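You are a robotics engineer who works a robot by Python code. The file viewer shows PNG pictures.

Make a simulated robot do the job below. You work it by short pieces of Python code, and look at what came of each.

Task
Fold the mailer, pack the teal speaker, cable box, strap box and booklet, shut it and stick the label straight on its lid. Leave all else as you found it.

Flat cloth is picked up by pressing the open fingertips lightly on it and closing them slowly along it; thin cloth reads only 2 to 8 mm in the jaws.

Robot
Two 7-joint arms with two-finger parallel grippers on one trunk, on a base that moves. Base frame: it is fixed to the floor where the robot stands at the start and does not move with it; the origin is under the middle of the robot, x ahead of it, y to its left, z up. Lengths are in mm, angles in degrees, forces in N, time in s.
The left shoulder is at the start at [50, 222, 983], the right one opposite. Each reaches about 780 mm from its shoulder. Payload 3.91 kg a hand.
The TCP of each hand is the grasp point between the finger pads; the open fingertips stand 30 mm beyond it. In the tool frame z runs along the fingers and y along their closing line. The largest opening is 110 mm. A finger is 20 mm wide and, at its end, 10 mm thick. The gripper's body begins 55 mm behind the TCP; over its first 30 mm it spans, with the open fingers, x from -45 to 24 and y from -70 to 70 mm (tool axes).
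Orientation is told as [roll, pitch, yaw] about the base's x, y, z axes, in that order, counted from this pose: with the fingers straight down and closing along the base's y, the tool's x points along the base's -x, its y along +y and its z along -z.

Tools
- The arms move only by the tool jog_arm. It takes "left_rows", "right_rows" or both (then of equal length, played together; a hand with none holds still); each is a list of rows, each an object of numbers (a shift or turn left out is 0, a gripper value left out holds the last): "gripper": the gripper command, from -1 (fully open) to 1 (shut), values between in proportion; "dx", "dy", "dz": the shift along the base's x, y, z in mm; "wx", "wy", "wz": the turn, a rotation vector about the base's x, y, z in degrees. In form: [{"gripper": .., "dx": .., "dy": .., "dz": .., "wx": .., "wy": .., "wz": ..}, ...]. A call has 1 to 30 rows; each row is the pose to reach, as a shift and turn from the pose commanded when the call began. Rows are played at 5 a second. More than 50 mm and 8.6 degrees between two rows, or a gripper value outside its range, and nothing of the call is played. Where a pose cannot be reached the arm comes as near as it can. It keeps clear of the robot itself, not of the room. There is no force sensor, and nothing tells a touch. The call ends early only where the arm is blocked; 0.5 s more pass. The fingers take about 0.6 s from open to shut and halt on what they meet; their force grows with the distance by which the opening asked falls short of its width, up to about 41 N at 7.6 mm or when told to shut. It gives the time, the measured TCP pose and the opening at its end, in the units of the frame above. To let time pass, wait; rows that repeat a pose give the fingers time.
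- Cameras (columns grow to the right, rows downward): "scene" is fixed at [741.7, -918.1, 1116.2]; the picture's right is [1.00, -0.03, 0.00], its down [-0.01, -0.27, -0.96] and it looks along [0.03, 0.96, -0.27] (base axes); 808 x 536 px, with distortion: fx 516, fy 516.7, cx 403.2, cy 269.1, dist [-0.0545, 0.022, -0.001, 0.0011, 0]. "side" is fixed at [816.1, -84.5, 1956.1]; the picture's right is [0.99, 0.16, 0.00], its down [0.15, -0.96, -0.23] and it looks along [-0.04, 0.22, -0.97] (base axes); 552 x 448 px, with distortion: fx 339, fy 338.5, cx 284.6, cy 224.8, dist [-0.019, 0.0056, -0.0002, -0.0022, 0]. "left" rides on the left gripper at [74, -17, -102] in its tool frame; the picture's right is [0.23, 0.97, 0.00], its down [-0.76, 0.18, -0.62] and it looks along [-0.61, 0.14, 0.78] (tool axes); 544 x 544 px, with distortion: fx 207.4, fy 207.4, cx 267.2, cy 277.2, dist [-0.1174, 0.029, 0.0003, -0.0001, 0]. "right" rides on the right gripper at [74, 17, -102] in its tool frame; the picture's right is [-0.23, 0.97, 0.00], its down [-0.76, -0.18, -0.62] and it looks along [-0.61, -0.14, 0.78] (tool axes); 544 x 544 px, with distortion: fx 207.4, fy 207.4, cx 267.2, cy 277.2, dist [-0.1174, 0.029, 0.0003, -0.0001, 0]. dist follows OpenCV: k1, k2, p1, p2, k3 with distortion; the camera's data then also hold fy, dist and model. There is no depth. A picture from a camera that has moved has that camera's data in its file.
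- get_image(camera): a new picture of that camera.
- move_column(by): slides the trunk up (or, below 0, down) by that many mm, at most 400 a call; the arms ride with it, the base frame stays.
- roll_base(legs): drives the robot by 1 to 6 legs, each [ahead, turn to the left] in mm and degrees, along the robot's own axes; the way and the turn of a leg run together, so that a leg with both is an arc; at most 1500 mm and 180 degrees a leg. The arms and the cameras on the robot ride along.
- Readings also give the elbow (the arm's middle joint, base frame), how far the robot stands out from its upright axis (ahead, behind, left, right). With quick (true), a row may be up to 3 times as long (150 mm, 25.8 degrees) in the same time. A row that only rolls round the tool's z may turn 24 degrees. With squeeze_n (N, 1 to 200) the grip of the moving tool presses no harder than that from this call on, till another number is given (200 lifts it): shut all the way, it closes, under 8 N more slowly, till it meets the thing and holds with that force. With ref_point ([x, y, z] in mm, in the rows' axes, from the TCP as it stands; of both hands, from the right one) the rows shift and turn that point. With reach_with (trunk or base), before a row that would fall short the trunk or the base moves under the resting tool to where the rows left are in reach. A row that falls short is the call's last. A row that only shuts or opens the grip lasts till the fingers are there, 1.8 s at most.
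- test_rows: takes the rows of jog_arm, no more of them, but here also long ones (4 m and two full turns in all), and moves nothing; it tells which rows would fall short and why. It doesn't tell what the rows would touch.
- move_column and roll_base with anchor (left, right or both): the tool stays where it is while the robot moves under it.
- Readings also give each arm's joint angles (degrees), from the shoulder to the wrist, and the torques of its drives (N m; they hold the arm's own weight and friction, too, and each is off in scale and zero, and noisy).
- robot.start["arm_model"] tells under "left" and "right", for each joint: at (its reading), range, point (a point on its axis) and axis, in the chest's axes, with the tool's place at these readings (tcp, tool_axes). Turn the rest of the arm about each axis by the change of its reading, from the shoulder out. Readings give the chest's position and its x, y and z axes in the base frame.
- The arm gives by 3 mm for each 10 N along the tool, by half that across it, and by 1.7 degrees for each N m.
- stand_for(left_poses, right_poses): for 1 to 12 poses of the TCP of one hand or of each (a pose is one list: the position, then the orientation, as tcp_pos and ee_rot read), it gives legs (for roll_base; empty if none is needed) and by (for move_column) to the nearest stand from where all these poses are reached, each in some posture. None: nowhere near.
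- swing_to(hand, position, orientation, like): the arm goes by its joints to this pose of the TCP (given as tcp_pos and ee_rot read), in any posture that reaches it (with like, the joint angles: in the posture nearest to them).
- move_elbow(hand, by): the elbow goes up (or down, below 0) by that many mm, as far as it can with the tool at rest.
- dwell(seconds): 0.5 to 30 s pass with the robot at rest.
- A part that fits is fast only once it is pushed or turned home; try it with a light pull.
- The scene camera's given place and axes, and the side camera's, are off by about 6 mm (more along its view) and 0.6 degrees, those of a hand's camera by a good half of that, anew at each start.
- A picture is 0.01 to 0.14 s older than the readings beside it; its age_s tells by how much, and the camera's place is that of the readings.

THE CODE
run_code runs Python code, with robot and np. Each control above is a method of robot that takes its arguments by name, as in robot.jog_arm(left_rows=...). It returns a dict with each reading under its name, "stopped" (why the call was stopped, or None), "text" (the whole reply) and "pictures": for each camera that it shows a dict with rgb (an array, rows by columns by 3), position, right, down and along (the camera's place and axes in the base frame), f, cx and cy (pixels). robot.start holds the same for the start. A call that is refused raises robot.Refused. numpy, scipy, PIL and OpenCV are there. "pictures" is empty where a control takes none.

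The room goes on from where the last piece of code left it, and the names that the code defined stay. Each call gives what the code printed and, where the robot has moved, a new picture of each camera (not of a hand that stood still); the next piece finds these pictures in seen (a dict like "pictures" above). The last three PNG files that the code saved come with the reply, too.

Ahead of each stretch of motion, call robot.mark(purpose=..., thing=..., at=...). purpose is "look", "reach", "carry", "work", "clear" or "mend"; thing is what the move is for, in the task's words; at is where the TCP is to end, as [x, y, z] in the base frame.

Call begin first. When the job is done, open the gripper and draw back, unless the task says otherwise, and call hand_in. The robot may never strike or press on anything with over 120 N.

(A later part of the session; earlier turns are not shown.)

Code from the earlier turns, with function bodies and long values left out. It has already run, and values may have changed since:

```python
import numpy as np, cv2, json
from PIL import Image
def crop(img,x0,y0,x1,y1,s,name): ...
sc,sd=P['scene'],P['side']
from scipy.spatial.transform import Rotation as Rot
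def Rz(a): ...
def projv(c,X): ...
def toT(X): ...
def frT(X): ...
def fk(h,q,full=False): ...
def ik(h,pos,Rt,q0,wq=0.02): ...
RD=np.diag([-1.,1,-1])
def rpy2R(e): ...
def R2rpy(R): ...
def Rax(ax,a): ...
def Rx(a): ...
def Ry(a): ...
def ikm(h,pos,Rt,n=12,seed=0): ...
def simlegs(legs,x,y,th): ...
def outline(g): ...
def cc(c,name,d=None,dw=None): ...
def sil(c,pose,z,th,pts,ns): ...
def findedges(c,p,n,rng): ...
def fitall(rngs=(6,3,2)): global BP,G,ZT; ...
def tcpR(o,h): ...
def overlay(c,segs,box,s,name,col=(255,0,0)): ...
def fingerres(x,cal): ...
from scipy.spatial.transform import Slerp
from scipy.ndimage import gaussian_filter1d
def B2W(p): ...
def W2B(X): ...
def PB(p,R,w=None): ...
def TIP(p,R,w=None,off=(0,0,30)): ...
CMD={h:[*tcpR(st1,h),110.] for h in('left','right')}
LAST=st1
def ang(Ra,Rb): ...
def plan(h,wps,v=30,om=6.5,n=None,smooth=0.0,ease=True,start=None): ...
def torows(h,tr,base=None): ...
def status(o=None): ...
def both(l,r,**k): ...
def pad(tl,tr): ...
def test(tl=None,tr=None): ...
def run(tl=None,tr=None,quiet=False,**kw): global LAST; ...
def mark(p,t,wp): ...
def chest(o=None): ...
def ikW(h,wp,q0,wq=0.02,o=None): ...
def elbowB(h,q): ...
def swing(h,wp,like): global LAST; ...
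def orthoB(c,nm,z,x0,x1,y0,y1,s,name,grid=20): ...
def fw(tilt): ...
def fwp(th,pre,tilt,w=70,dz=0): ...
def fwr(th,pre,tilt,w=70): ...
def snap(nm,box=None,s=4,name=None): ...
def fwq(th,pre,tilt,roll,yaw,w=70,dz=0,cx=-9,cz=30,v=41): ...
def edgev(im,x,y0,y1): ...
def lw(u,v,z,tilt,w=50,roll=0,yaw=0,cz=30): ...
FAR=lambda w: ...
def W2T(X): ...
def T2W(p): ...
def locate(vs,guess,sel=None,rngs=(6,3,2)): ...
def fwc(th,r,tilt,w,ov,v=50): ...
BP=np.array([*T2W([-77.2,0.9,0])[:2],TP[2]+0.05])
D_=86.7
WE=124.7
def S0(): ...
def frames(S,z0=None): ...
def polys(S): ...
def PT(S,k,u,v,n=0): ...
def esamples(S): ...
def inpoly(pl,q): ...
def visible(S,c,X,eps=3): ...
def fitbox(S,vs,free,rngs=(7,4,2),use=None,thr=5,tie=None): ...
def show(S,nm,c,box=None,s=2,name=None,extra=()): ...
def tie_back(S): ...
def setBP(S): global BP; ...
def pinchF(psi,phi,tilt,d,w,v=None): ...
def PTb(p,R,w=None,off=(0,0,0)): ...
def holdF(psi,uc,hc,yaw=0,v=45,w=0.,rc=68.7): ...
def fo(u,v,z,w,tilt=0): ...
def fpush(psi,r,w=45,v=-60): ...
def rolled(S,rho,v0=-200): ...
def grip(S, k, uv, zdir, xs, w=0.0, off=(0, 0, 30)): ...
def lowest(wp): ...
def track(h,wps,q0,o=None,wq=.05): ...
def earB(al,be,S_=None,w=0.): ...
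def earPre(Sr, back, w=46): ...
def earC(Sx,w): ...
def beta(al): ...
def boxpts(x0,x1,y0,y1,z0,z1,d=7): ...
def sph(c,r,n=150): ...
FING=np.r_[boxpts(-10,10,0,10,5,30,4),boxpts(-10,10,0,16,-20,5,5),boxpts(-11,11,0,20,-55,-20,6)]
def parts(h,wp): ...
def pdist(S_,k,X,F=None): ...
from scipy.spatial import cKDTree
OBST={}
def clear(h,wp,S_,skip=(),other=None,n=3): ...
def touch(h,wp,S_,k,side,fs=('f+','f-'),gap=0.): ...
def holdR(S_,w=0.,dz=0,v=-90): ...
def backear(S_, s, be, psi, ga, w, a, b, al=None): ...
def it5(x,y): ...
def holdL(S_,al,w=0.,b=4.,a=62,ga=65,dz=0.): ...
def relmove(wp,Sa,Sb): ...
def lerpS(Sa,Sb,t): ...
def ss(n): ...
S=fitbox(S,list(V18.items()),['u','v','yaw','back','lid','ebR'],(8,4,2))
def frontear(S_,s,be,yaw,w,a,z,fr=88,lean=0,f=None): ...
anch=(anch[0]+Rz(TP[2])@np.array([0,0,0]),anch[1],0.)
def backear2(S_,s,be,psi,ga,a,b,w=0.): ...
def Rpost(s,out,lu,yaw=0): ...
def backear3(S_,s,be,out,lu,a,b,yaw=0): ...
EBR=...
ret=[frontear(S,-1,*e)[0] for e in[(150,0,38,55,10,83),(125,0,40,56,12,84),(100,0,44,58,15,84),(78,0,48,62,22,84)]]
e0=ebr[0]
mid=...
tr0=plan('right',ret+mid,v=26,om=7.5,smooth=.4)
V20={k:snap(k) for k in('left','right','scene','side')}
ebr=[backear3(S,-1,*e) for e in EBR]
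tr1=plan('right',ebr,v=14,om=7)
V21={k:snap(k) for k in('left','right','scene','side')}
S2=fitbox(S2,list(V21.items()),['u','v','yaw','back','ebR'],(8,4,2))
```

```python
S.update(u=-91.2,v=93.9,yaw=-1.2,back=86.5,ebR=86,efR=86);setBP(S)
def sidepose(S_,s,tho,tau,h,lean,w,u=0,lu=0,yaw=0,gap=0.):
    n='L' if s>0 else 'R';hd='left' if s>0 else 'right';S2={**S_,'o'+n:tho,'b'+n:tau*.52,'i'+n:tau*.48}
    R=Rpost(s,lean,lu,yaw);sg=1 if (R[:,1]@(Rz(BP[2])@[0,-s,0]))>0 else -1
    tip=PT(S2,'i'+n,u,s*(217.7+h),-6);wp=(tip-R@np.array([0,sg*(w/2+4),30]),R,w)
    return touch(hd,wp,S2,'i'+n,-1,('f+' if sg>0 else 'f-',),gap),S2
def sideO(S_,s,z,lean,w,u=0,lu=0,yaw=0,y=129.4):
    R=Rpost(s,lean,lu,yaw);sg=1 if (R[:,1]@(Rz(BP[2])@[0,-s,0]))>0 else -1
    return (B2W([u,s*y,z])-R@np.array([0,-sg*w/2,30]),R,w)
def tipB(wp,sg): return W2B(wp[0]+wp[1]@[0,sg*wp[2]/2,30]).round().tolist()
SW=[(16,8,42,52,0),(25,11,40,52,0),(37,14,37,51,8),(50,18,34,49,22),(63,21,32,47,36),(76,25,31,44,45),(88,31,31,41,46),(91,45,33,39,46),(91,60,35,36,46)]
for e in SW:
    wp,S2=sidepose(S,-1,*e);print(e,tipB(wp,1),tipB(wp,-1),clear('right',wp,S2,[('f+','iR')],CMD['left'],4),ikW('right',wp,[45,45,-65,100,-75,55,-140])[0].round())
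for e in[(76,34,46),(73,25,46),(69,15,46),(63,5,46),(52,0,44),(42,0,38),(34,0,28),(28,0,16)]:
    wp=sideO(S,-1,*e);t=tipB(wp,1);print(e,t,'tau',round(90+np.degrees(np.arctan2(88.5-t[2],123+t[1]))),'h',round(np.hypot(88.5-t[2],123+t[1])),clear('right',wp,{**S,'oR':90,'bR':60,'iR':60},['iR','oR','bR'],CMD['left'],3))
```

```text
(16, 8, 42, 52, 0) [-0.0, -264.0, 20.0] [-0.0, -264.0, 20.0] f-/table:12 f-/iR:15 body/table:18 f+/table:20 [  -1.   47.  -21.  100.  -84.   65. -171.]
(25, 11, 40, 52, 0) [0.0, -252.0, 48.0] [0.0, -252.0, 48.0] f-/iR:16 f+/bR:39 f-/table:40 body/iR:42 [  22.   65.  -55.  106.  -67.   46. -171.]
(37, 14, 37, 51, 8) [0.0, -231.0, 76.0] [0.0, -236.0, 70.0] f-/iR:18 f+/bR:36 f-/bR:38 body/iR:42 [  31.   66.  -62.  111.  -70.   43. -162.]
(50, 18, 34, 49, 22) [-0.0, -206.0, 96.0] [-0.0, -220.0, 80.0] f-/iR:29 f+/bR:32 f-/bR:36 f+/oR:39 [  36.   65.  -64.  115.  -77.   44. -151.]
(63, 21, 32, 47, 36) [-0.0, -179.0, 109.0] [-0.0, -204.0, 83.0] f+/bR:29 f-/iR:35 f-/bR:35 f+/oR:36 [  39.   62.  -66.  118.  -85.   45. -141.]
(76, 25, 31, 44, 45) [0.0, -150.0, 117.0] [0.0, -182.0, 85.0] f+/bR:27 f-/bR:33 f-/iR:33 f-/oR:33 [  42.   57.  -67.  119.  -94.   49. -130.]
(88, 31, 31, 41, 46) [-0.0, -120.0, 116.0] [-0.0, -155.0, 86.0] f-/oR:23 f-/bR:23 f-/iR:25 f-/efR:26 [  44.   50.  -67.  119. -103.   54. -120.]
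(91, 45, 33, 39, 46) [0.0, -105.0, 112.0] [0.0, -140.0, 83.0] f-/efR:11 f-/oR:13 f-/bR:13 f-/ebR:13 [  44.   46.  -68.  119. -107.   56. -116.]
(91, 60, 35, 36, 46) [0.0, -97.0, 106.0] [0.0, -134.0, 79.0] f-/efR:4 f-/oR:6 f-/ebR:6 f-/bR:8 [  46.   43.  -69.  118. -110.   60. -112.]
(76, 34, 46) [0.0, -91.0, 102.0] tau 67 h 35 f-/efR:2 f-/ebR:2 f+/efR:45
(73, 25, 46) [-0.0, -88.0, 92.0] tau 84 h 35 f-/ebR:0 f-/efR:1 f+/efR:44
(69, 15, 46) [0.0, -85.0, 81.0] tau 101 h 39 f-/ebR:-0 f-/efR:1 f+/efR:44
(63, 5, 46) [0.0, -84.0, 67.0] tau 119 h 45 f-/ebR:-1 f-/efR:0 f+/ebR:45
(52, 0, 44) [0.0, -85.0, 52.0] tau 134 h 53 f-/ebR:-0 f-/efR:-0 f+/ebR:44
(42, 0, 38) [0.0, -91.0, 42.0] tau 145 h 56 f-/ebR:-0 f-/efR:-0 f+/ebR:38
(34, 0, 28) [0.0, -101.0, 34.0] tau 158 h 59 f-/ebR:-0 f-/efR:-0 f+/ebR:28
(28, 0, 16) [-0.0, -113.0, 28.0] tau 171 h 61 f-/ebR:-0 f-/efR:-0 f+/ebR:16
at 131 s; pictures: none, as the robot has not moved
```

```python
def PP(u,v,z,R,w=0.): return (B2W([u,v,z])-R[:,2]*30,R,w)
ret=[backear3(S,-1,*e) for e in[(155,0,24,52,55),(130,5,21,50,57),(105,12,17,48,60),(80,22,13,48,63)]]
Rin=Rpost(-1,51,0,-20)
out=[PP(32,-185,78,Rpost(-1,33,8,-6)),PP(10,-290,82,Rpost(-1,46,2,-16)),PP(0,-325,50,Rin),PP(0,-318,18,Rin)]
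tr=plan('right',ret+out,v=28,om=7.5,smooth=.45)
Sr=rolled(S,-7,200)
base=(anch[0]+[0,0,6.0],anch[1],0.)
rs=[0,0,-1,-2.5,-4,-5.5,-6.6,-7]
tl=[tuple(CMD['left'])]*(len(tr)-len(rs))+[(anch[0]+[0,0,3.5],anch[1],0.)]+[relmove(base,S,rolled(S,r,200)) for r in rs[1:]]
for i,wp in enumerate(tr):
    r=([0]*len(tr)+rs)[-len(tr):][i];print(i,r,W2B(wp[0]+wp[1][:,2]*30).round(),clear('right',wp,{**rolled(S,r,200),'ebR':86 if i>4 else 168},[],tl[i],3))
test(tl,tr)
mark('reach','mailer right side wall',tr[-1]);run(tl,tr)
V22={k:snap(k) for k in('left','right','scene','side')}
S2=fitbox({**Sr,'oL':5},list(V22.items()),['u','v','w','yaw','roll','pitch','back','front','oL','oR','ebR','efR'],(8,4,2))
show(S2,'right',V22['right'],(0,0,544,350),2.2);show(S2,'scene',V22['scene'],(250,80,510,310),4)
print(W2B(PT(S2,'iR',0,-299)))
```

```text
0 0 [ 65. -79.  57.] f+/ebR:3 f-/ebR:5 f+/back:15
1 0 [ 51. -93.  59.] f+/ebR:20 f-/ebR:22 f-/back:29
2 0 [  42. -113.   62.] f+/ebR:33 f-/ebR:34 f-/efR:36
3 0 [  42. -130.   64.] body/dR:34 f+/ebR:37 f-/ebR:38
4 0 [  44. -145.   67.] body/dR:28 f+/back:39 f+/ebR:39
5 0 [  39. -165.   72.] f+/ebR:25 body/dR:31 f-/ebR:34
6 0 [  32. -186.   77.] body/dR:41 f+/ebR:47 f-/ebR:54
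7 0 [  26. -212.   79.] body/dR:58 f-/iR:70 f-/bR:70
8 0 [  21. -238.   80.] f-/iR:71 f-/table:73 body/dR:74
9 -1 [  15. -264.   81.] f-/iR:62 body/disp:67 f+/iR:69
10 -2.5 [  10. -289.   79.] body/disp:41 f-/iR:46 f+/iR:53
11 -4 [   5. -309.   64.] body/disp:12 f-/iR:26 f+/iR:28
12 -5.5 [   1. -321.   44.] body/disp:1 f+/iR:16 f-/iR:21
13 -6.6 [   0. -319.   25.] body/disp:1 f-/table:15 body/table:21
14 -7 [   0. -318.   18.] body/disp:1 f-/table:8 body/table:15
TEST every row is in reach
L B [ 10.1 133.9  40.5] err [-1.1  0.6 -1.1] [0.2 0.4 0.3] w 2.0 q [  26   61  -62  121 -146   61   60] T [8.19, 5.2, 5.07, 3.47, 0.01, -0.35, -0.08]
R B [   3.1 -343.9   45.7] err [ 3.1 -2.6  8.8] [-5.7 -1.8 -0.6] w 0.0 q [  30   73  -66  101  -59   44 -162] T [-1.24, 6.47, -1.68, -1.43, -0.15, -0.25, -0.11]
["left joints allow a turn about the tool's z of: [280.0, -170.0]", "right joints allow a turn about the tool's z of: [360.0, 0.0]"]
n [143, 121, 201, 299] med 0.56 {'u': -91.9, 'v': 95.0, 'w': 20.7, 'yaw': -0.4, 'roll': -6.8, 'pitch': -0.7, 'back': 85.9, 'front': 87.4, 'oL': 5.3, 'oR': 1.3, 'ebR': 85.6, 'efR': 87.8}
[   2.78898823 -295.34527911   60.45007133]
at 135 s; pictures: scene, right, left, side, right_m.png, scene_m.png
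```

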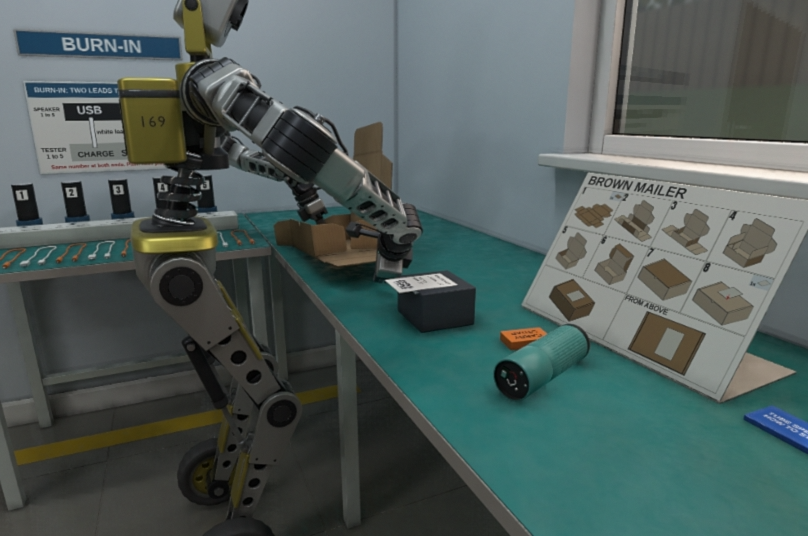

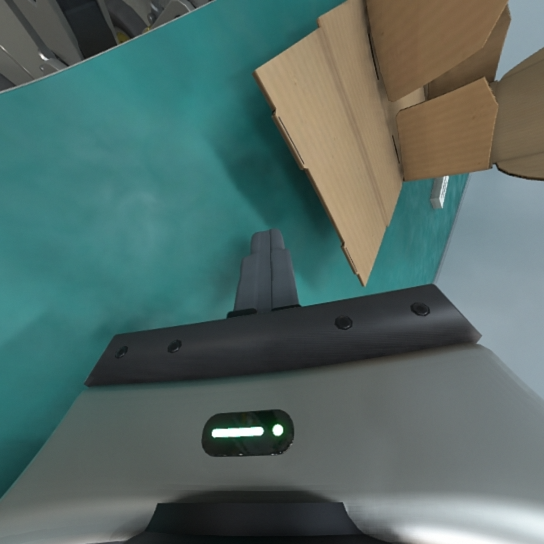

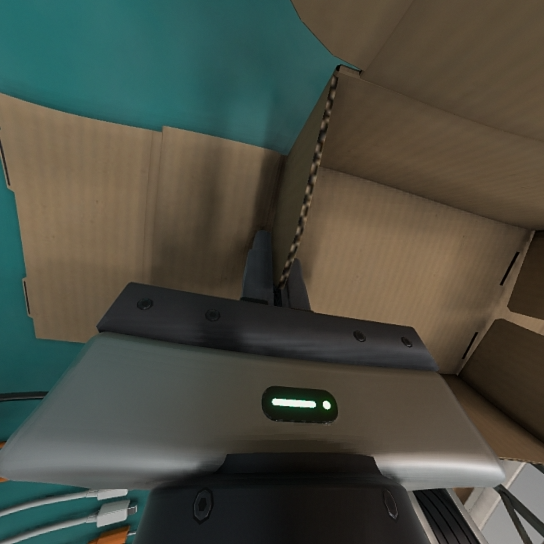

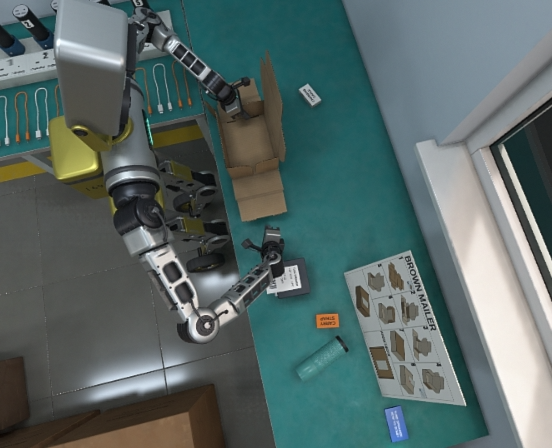

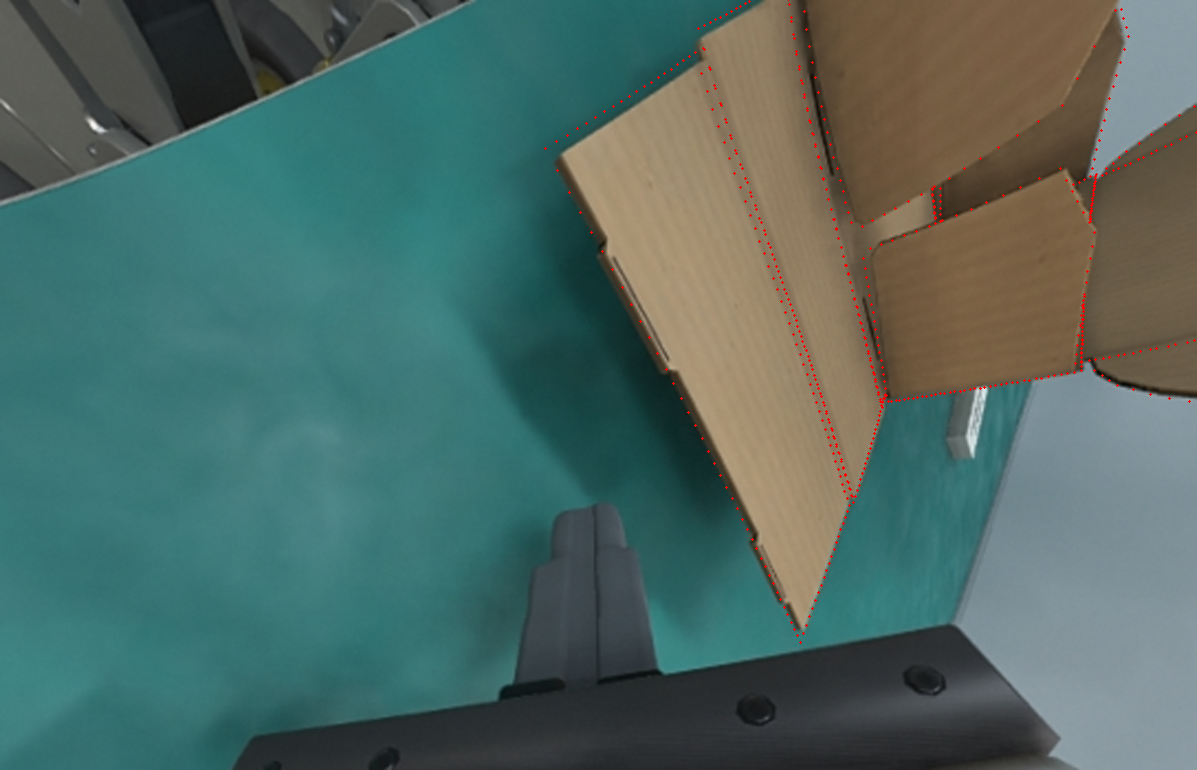

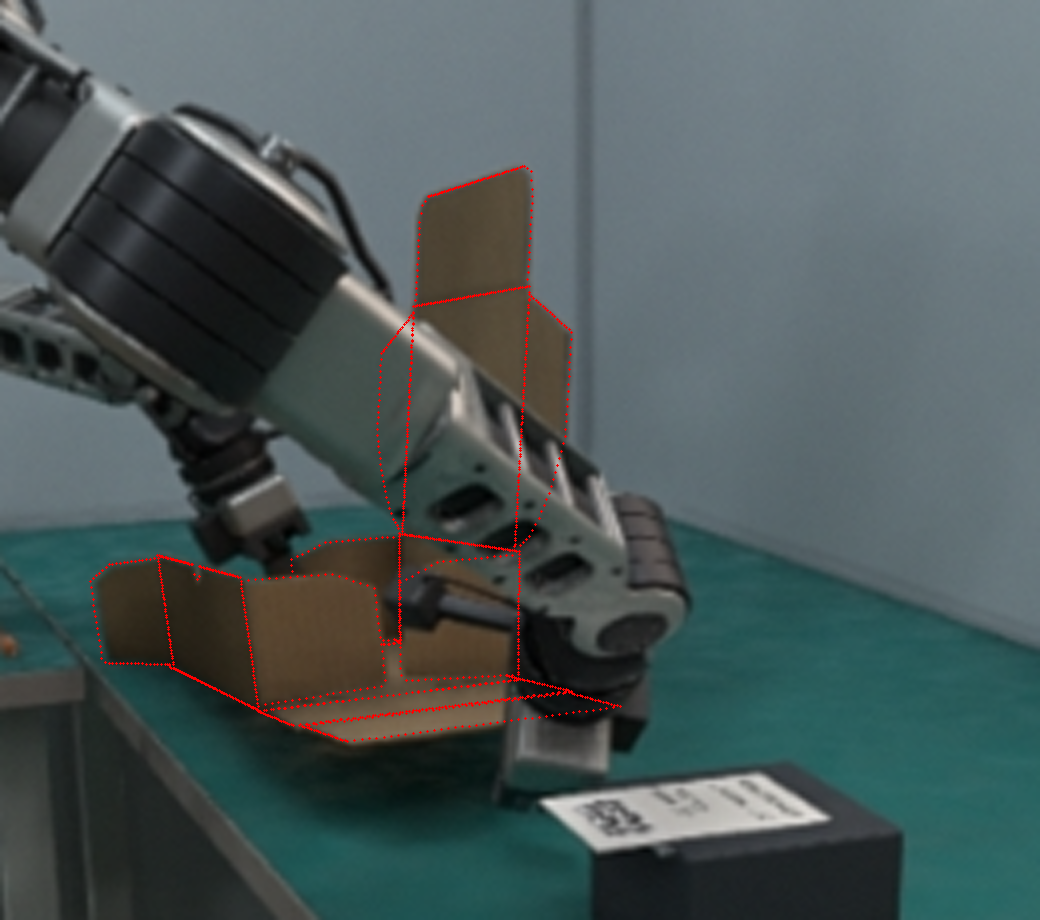

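```python
OBST['disp']=cKDTree(np.array([T2W(p) for p in boxpts(-145,8,-490,-366,0,74,5)]))
def guard(h,tr,S_,skip=(),other=None,m=4):
    for i,wp in enumerate(tr):
        Sx=S_[i] if isinstance(S_,list) else S_;ot=other[min(i,len(other)-1)] if isinstance(other,list) and isinstance(other[0],tuple) else other
        c=clear(h,wp,Sx,skip,ot,2)
        if float(c.split()[0].split(':')[1])<m: raise RuntimeError(f'guard row {i}: {c}')
tr=[PP(0,-318,30,Rin),PP(0,-317,45,Rin),PP(0,-305,46,Rin),PP(0,-290,40,Rin),PP(0,-275,32,Rin),PP(0,-264,28,Rin)]
for wp in tr: print(clear('right',wp,S2,[],None,3))
guard('right',tr[2:],S2,['iR'])
mark('mend','mailer right side wall',tr[-1]);run(None,tr)
c=snap('scene');d=np.abs(c['rgb'][272:335,385:480].astype(int)-sc['rgb'][272:335,385:480].astype(int))
Image.fromarray(cv2.resize(np.concatenate([sc['rgb'][262:340,375:490],c['rgb'][262:340,375:490]],1),None,fx=5,fy=5,interpolation=cv2.INTER_CUBIC)).save('a.png')
```

```text
body/disp:1 f-/table:20 f+/iR:24
body/disp:1 f+/iR:13 f-/iR:22
f+/iR:4 body/disp:4 f-/iR:13
f+/iR:-1 f-/iR:8 body/disp:19
f+/iR:-1 f-/iR:5 f-/table:22
f+/iR:-1 f-/iR:1 f-/table:18
L B [ 12.4 137.5  39.7] err [ 1.2  4.2 -1.9] [1.4 0.5 1.3] w 2.1 q [  26   61  -62  121 -147   62   61] T [7.79, -0.19, 4.5, 7.14, 0.88, -2.28, -0.32]
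R B [  -0.9 -291.7   46.9] err [-0.9 -4.4  0. ] [-0.1  0.1 -0.1] w 0.0 q [  31   67  -68  102  -59   42 -159] T [4.93, 2.55, 3.57, 5.65, 0.94, -0.35, -0.02]
["right joints allow a turn about the tool's z of: [360.0, -10.0]"]
at 136 s; pictures: scene, right, left, side, a.png
```

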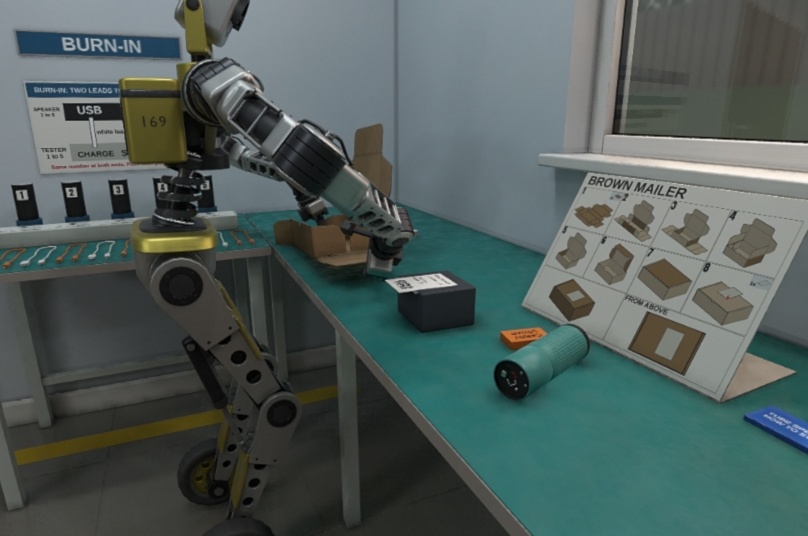

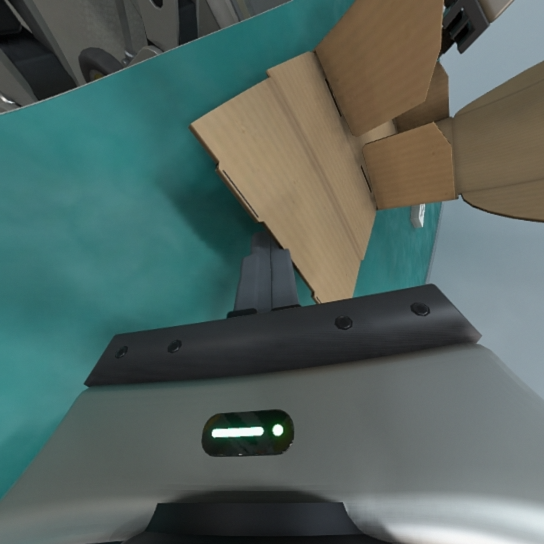

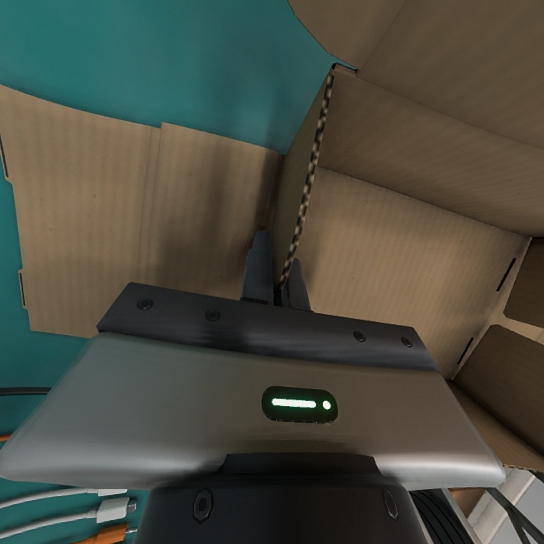

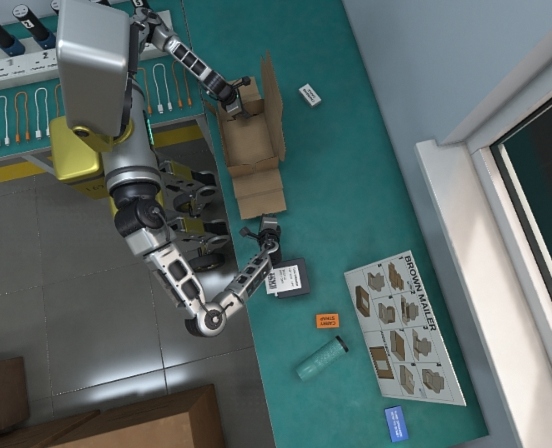

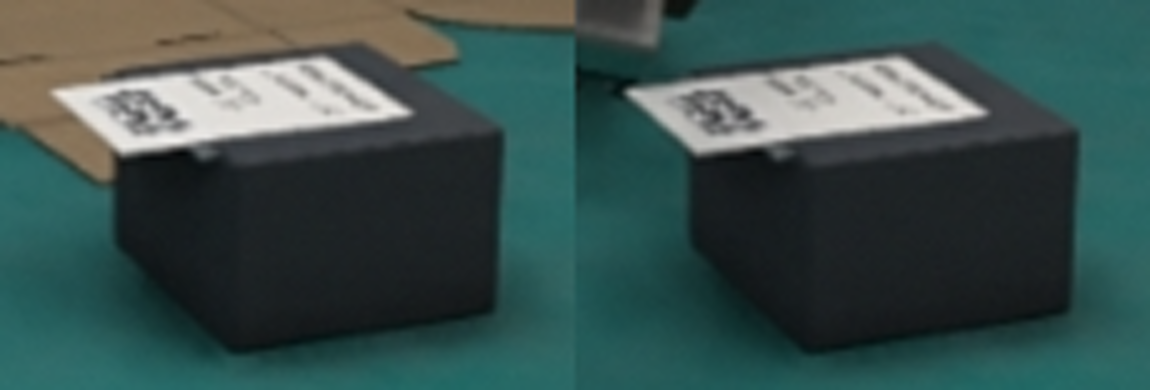

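```python
import inspect
ims={}
for nm in ['scene','side','left','right']:
    ims[nm]=robot.get_image(camera=nm)['pictures'][nm]
Image.fromarray(ims['right']['rgb']).resize((1088,1088),Image.LANCZOS).save('r.png')
Image.fromarray(ims['scene']['rgb']).resize((1616,1072),Image.LANCZOS).save('sc.png')
Image.fromarray(ims['side']['rgb']).resize((1380,1120),Image.LANCZOS).save('sd.png')
status(LAST)
```

```text
L B [ 12.4 137.5  39.7] err [ 1.2  4.2 -1.9] [1.4 0.5 1.3] w 2.1 q [  26   61  -62  121 -147   62   61] T [7.79, -0.19, 4.5, 7.14, 0.88, -2.28, -0.32]
R B [  -0.9 -291.7   46.9] err [-0.9 -4.4  0. ] [-0.1  0.1 -0.1] w 0.0 q [  31   67  -68  102  -59   42 -159] T [4.93, 2.55, 3.57, 5.65, 0.94, -0.35, -0.02]
["right joints allow a turn about the tool's z of: [360.0, -10.0]"]
at 136 s; pictures: r.png, sc.png, sd.png
```

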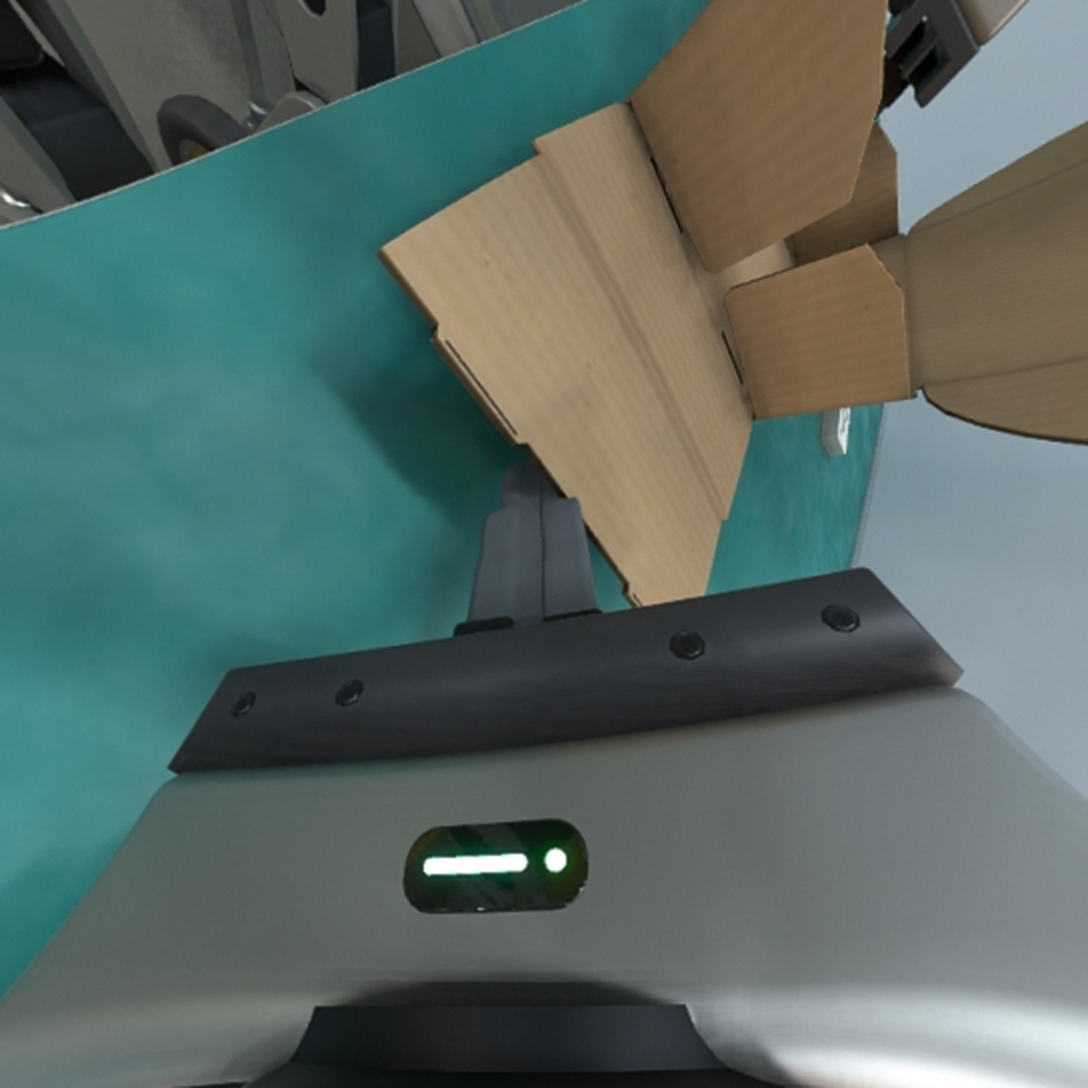

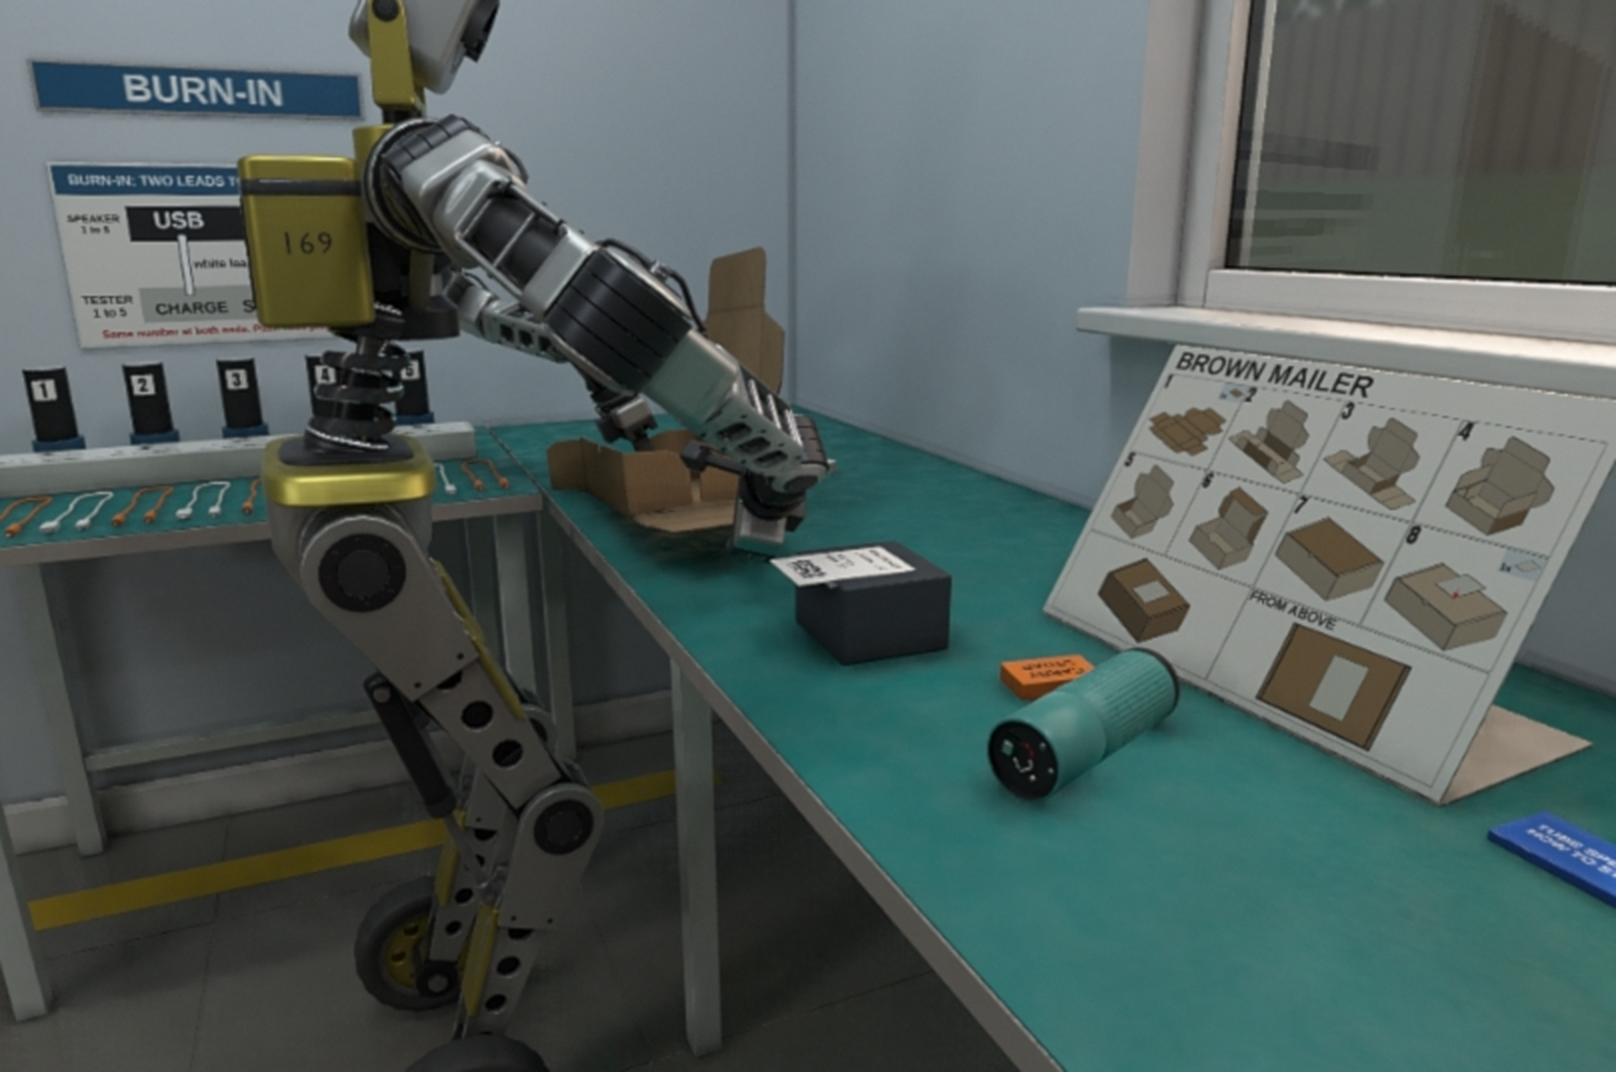

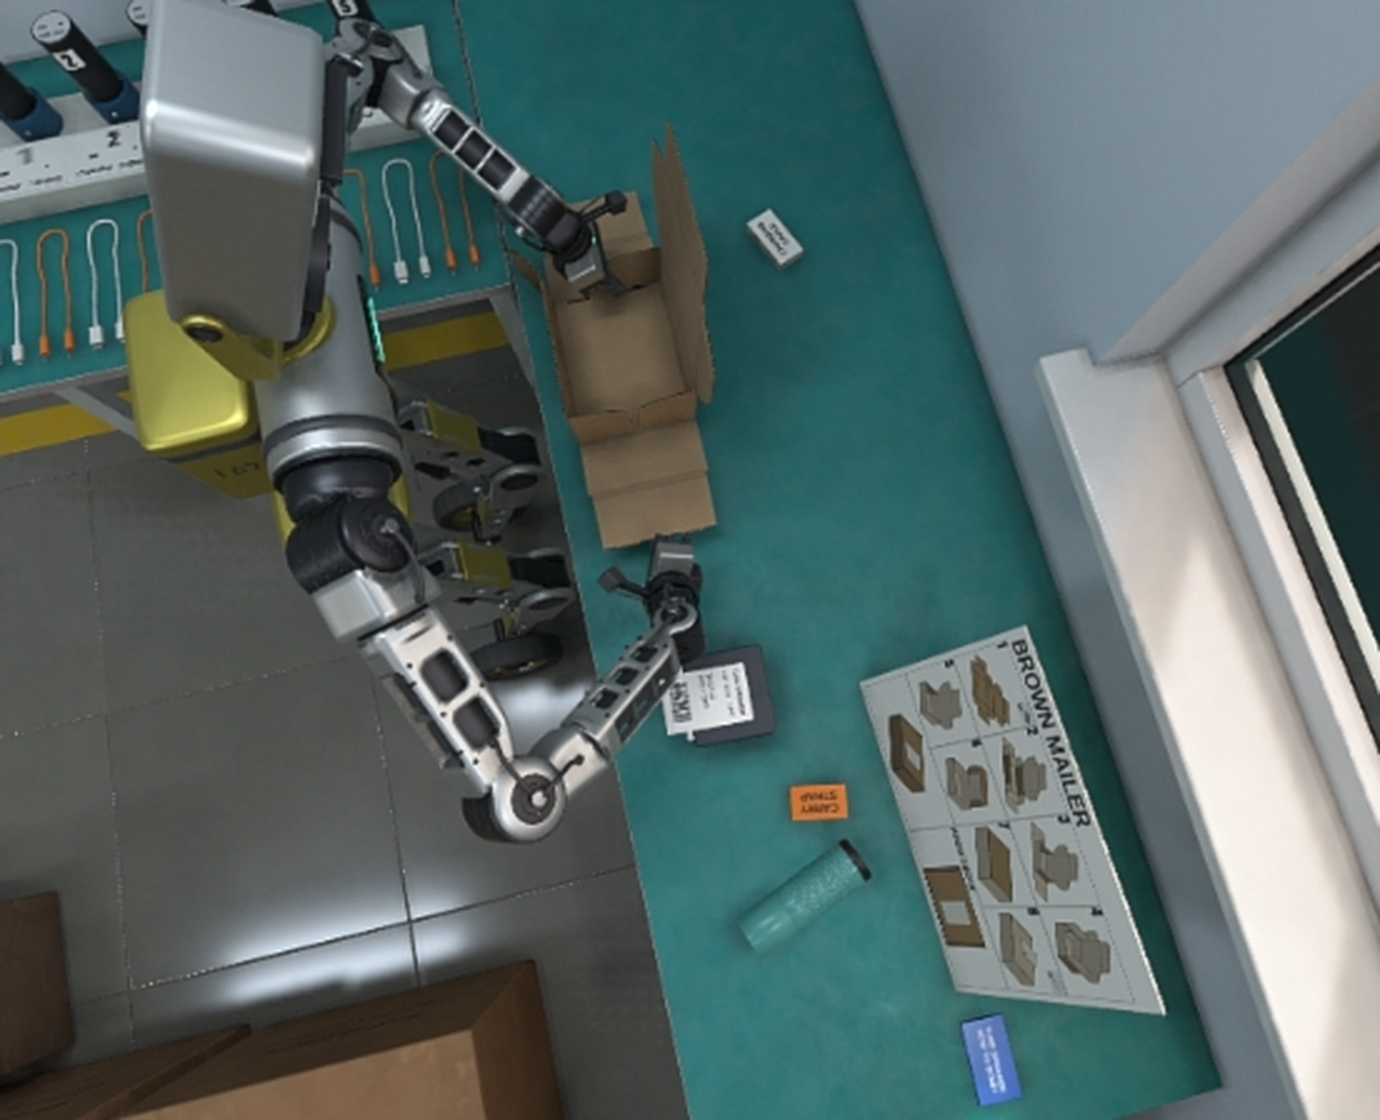

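```python
views=dict(ims)
S3=fitbox(S2,list(views.items()),['u','v','w','yaw','pitch','roll','oR','oL','front','back','efR','ebR'],(10,6,3,2))
S3=fitbox(S3,list(views.items()),['u','v','w','yaw','pitch','roll','oR','oL','bR','iR','front','back','efR','ebR'],(4,2))
show(S3,'right',views['right'],(120,0,544,330),3,'r_m.png')
show(S3,'side',views['side'],(190,40,310,260),6,'s_m.png')
crop(views['right']['rgb'],220,200,330,320,9,'r_z.png')
for u in(-80,0,80): print(W2B(PT(S3,'iR',u,-299.2)).round(1),W2B(PT(S3,'oR',u,-128)).round(1))
p,R=tcpR(LAST,'right');print([W2B(p+R@np.array([x,y,z])).round(1) for x,y,z in[(0,0,30),(0,10,30),(0,10,5),(0,-10,5),(10,10,5),(-10,10,5)]])
```

```text
n [176, 298, 125, 149] med 0.5 {'u': -88.7, 'v': 102.4, 'w': 16.8, 'yaw': -0.8, 'pitch': -1.2, 'roll': -6.2, 'oR': 2.0, 'oL': -0.4, 'front': 87.3, 'back': 85.8, 'efR': 88.7, 'ebR': 86.9}
n [175, 298, 124, 157] med 0.46 {'u': -88.4, 'v': 104.3, 'w': 16.7, 'yaw': -0.8, 'pitch': -1.2, 'roll': -6.2, 'oR': 2.2, 'oL': -3.0, 'bR': -13.7, 'iR': 15.2, 'front': 87.2, 'back': 85.7, 'efR': 86.8, 'ebR': 85.4}
[ -76.3 -286.4   55. ] [ -76.8 -117.3   29.6]
[   3.7 -285.9   56.7] [   3.1 -116.8   31.2]
[  83.7 -285.4   58.4] [  83.1 -116.3   32.9]
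[array([  -0.9, -268.4,   28. ]), array([   2.5, -262.5,   35.3]), array([   2.5, -281.9,   51. ]), array([  -4.4, -293.8,   36.5]), array([  -6.9, -279.7,   53.7]), array([  11.9, -284.1,   48.4])]
at 136 s; pictures: r_m.png, s_m.png, r_z.png
```

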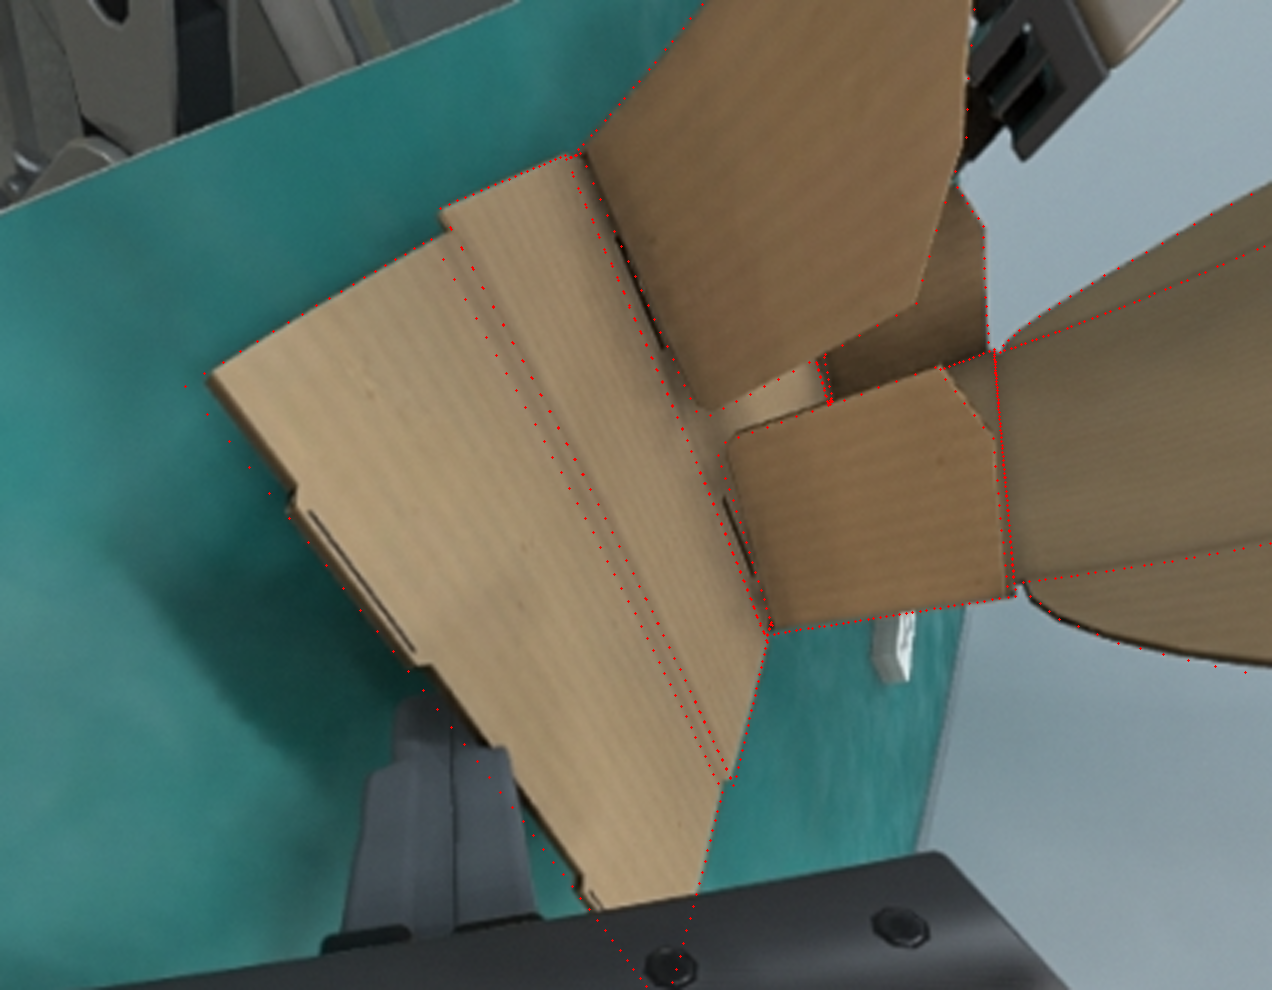

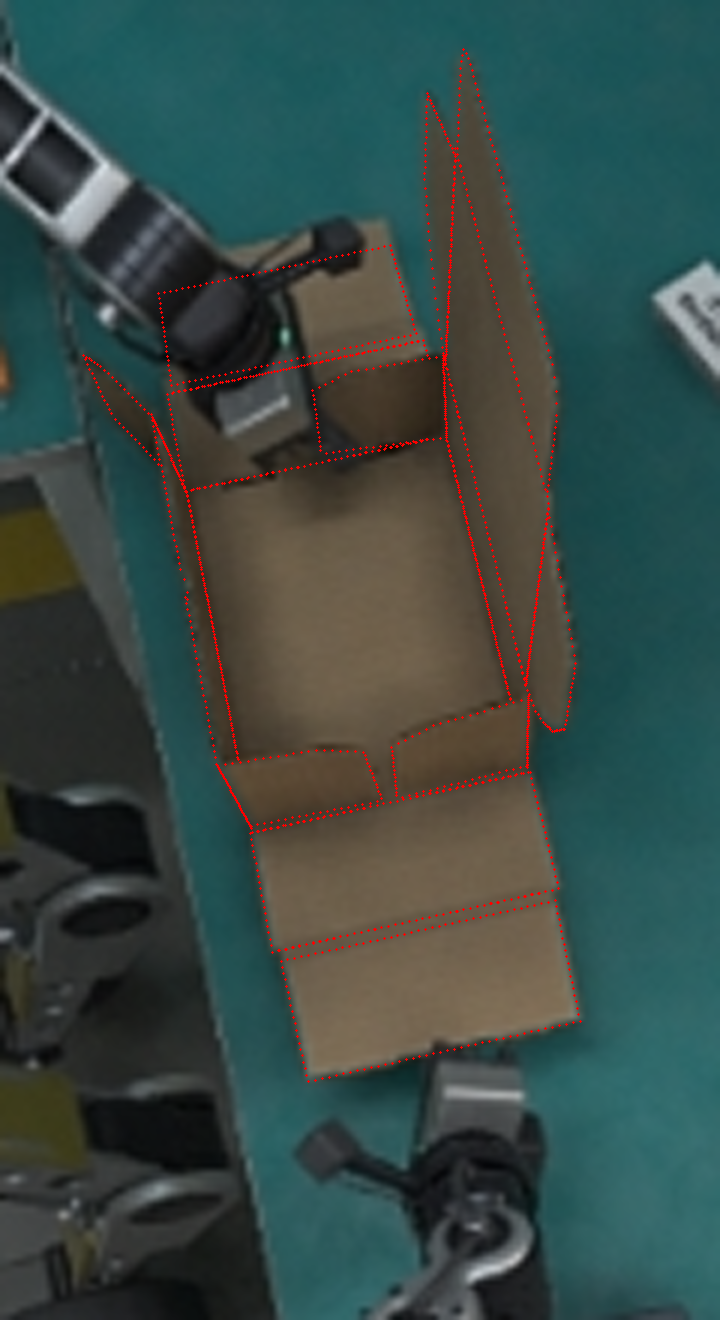

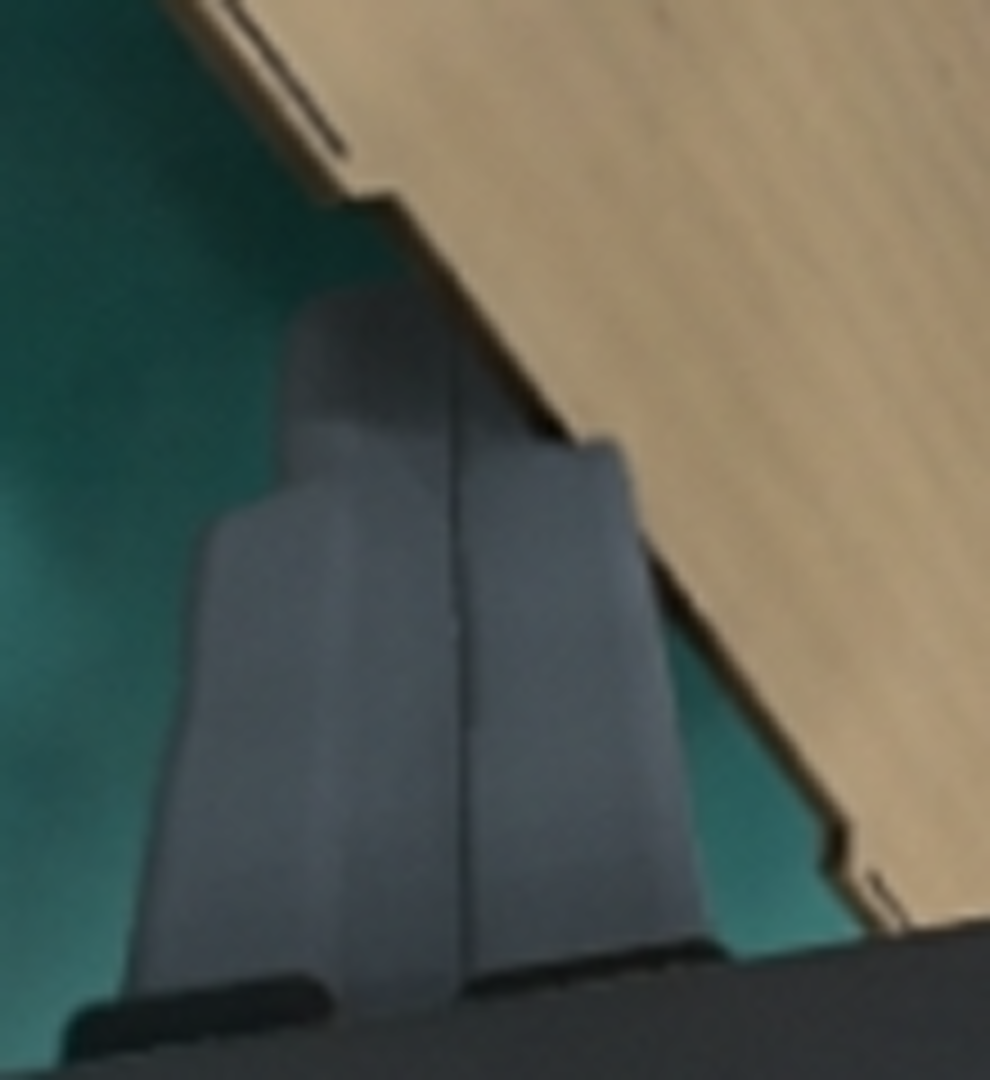

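```python
def edgepose(S_,s,lean,yaw,d=16,w=0.,u=0):
    # flap edge rests on the back of the upper finger, d from its tip
    n='L' if s>0 else 'R';R=Rpost(s,lean,0,yaw);sg=1 if (R[:,1]@(Rz(BP[2])@[0,-s,0]))>0 else -1
    E=PT(S_,'i'+n,u,s*299.2,-1.2)
    return (E-R@np.array([0,sg*(w/2+10),30-d]),R,w)
Sn={**S,'v':S['v']+3,'yaw':-0.9,'front':87}
st=[(-5.5,5,4,21),(-4,10,8,17),(-2,17,12,16),(0,24,16,16)]
wr=[];wl=[];Ss=[]
for rho,th,ta,d in st:
    Sx={**rolled(Sn,rho,200),'oR':th,'bR':ta*.52,'iR':ta*.48};Ss.append(Sx)
    wr.append(edgepose(Sx,-1,51,-20,d));wl.append(relmove(base,S,rolled(S,rho*7/6.2,200)))
for e,yw in[((31,20,63,51,0),-17),((38,22,58,51,0),-12)]:
    wp,Sx=sidepose(Sn,-1,*e,yaw=yw);wr.append(wp);Ss.append(Sx);wl.append(anch)
print('now',tipB(CMD['right'],1))
for wp,Sx in zip(wr,Ss): print(tipB(wp,1),W2B(PT(Sx,'iR',0,-299.2)).round(),clear('right',wp,Sx,(),None,4))
for q in track('right',wr,LAST['right_joint angles']): print(q)
print(FING.min(0),FING.max(0),np.unique(FING[:,2].round()))
```

```text
now [0.0, -264.0, 28.0]
[-2.0, -280.0, 47.0] [   1. -291.   69.] f+/iR:-1 f-/iR:6 body/disp:29 f-/table:38
[-2.0, -280.0, 57.0] [   1. -287.   76.] f+/iR:-1 f-/iR:6 body/disp:32 f-/table:47
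[-2.0, -273.0, 66.0] [   1. -279.   84.] f+/iR:-1 f-/iR:6 body/disp:41 f-/table:56
[-2.0, -263.0, 72.0] [   1. -269.   90.] f+/iR:-1 f-/iR:6 body/disp:53 f-/table:62
[0.0, -251.0, 88.0] [   1. -252.  111.] f+/iR:0 f-/iR:9 f-/bR:62 f+/bR:62
[0.0, -234.0, 100.0] [   1. -236.  128.] f+/iR:-0 f-/iR:9 f-/bR:56 f+/bR:56
(array([  31.,   71.,  -67.,  105.,  -57.,   43., -159.]), np.float64(0.0))
(array([  32.,   72.,  -67.,  107.,  -57.,   43., -157.]), np.float64(0.0))
(array([  33.,   72.,  -67.,  109.,  -59.,   43., -155.]), np.float64(0.0))
(array([  34.,   72.,  -68.,  110.,  -61.,   42., -151.]), np.float64(0.0))
(array([  36.,   71.,  -67.,  113.,  -63.,   43., -149.]), np.float64(0.0))
(array([  38.,   70.,  -67.,  115.,  -67.,   42., -148.]), np.float64(0.0))
[-11.   0. -55.] [11. 20. 30.] [-55. -49. -43. -38. -32. -26. -20. -15. -10.  -5.   0.   5.   9.  12.
  16.  19.  23.  26.  30.]
at 136 s; pictures: none, as the robot has not moved
```

```python
def sync(wl,wr,v=30,om=6.5,ease=True,n=None,smooth=0.):
    # both hands through matching waypoints with one common timing
    PL=[tuple(CMD['left'])]+list(wl);PR=[tuple(CMD['right'])]+list(wr)
    def fill(P):
        Q=[P[0]]
        for p,R,w in P[1:]: Q.append((np.array(p,float),R,Q[-1][2] if w is None else w))
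        return Q
    PL,PR=fill(PL),fill(PR)
    d=[max(1e-3,*[max(np.linalg.norm(P[i+1][0]-P[i][0])/v,ang(P[i+1][1],P[i][1])/om,abs(P[i+1][2]-P[i][2])/40) for P in(PL,PR)]) for i in range(len(PL)-1)]
    s=np.r_[0,np.cumsum(d)];L=s[-1]
    if n is None: n=max(1,int(np.ceil(L+(min(2,L*.5) if ease else 0)-1e-6)))
    t=np.arange(1,n+1)/n
    if ease and n>2:
        a=min(2/n,.33);t=np.where(t<a,t*t/(2*a),np.where(t>1-a,1-a-(1-t)**2/(2*a),t-a/2))/(1-a)
    tt=np.clip(t*L,0,L);out=[]
    for P in(PL,PR):
        sl=Slerp(s,Rot.from_matrix([q[1] for q in P]));ss=np.linspace(0,L,401);pos=np.stack([np.interp(ss,s,[q[0][k] for q in P]) for k in range(3)],1)
        if smooth>0:
            m=400;ext=np.r_[2*pos[0]-pos[m:0:-1],pos,2*pos[-1]-pos[-2:-m-2:-1]];pos=gaussian_filter1d(ext,smooth/L*400,axis=0)[m:m+401]
        out.append([(np.array([np.interp(x,ss,pos[:,k]) for k in range(3)]),sl(x).as_matrix(),float(np.interp(x,s,[q[2] for q in P]))) for x in tt])
    return out
tl,tr=sync(wl,wr,v=11,om=3)
print(len(tl));test(tl,tr)
mark('work','right side wall of the mailer',tr[-1]);run(tl,tr)
def look():
    global views
    views={nm:robot.get_image(camera=nm)['pictures'][nm] for nm in['scene','side','left','right']};return views
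look()
S4=fitbox(Ss[-1],list(views.items()),['u','v','w','yaw','roll','oR','bR','iR','front','back','efR','ebR'],(12,7,4,2),tie=lambda s:s.update(bR=s['iR']*1.08))
show(S4,'right',views['right'],(100,0,544,400),2.5 if 0 else 3,'r_m.png')
```

```text
12
TEST every row is in reach
L B [ 11.7 127.1  34.9] err [ 0.5 -1.6  7.7] [ 0.   0.9 -0. ] w 2.0 q [  28   56  -64  120 -151   70   60] T [4.7, 4.26, 2.01, 0.41, 0.05, -0.24, -0.1]
R B [-2.000e-01 -2.579e+02  1.169e+02] err [-0.5 -1.1 -1.9] [0.3 0.3 0. ] w 0.0 q [  37   70  -66  115  -67   43 -149] T [5.33, 6.27, 3.82, 3.87, 0.52, -0.43, 0.01]
["left joints allow a turn about the tool's z of: [280.0, -140.0]", "right joints allow a turn about the tool's z of: [360.0, -20.0]"]
n [100, 282, 145, 237] med 0.61 {'u': -92.0, 'v': 94.3, 'w': -1.3, 'yaw': -1.8, 'roll': 0.2, 'oR': 25.0, 'bR': 26.0, 'iR': 24.1, 'front': 83.5, 'back': 86.6, 'efR': 93.8, 'ebR': 93.5}
at 139 s; pictures: scene, right, left, side, r_m.png
```

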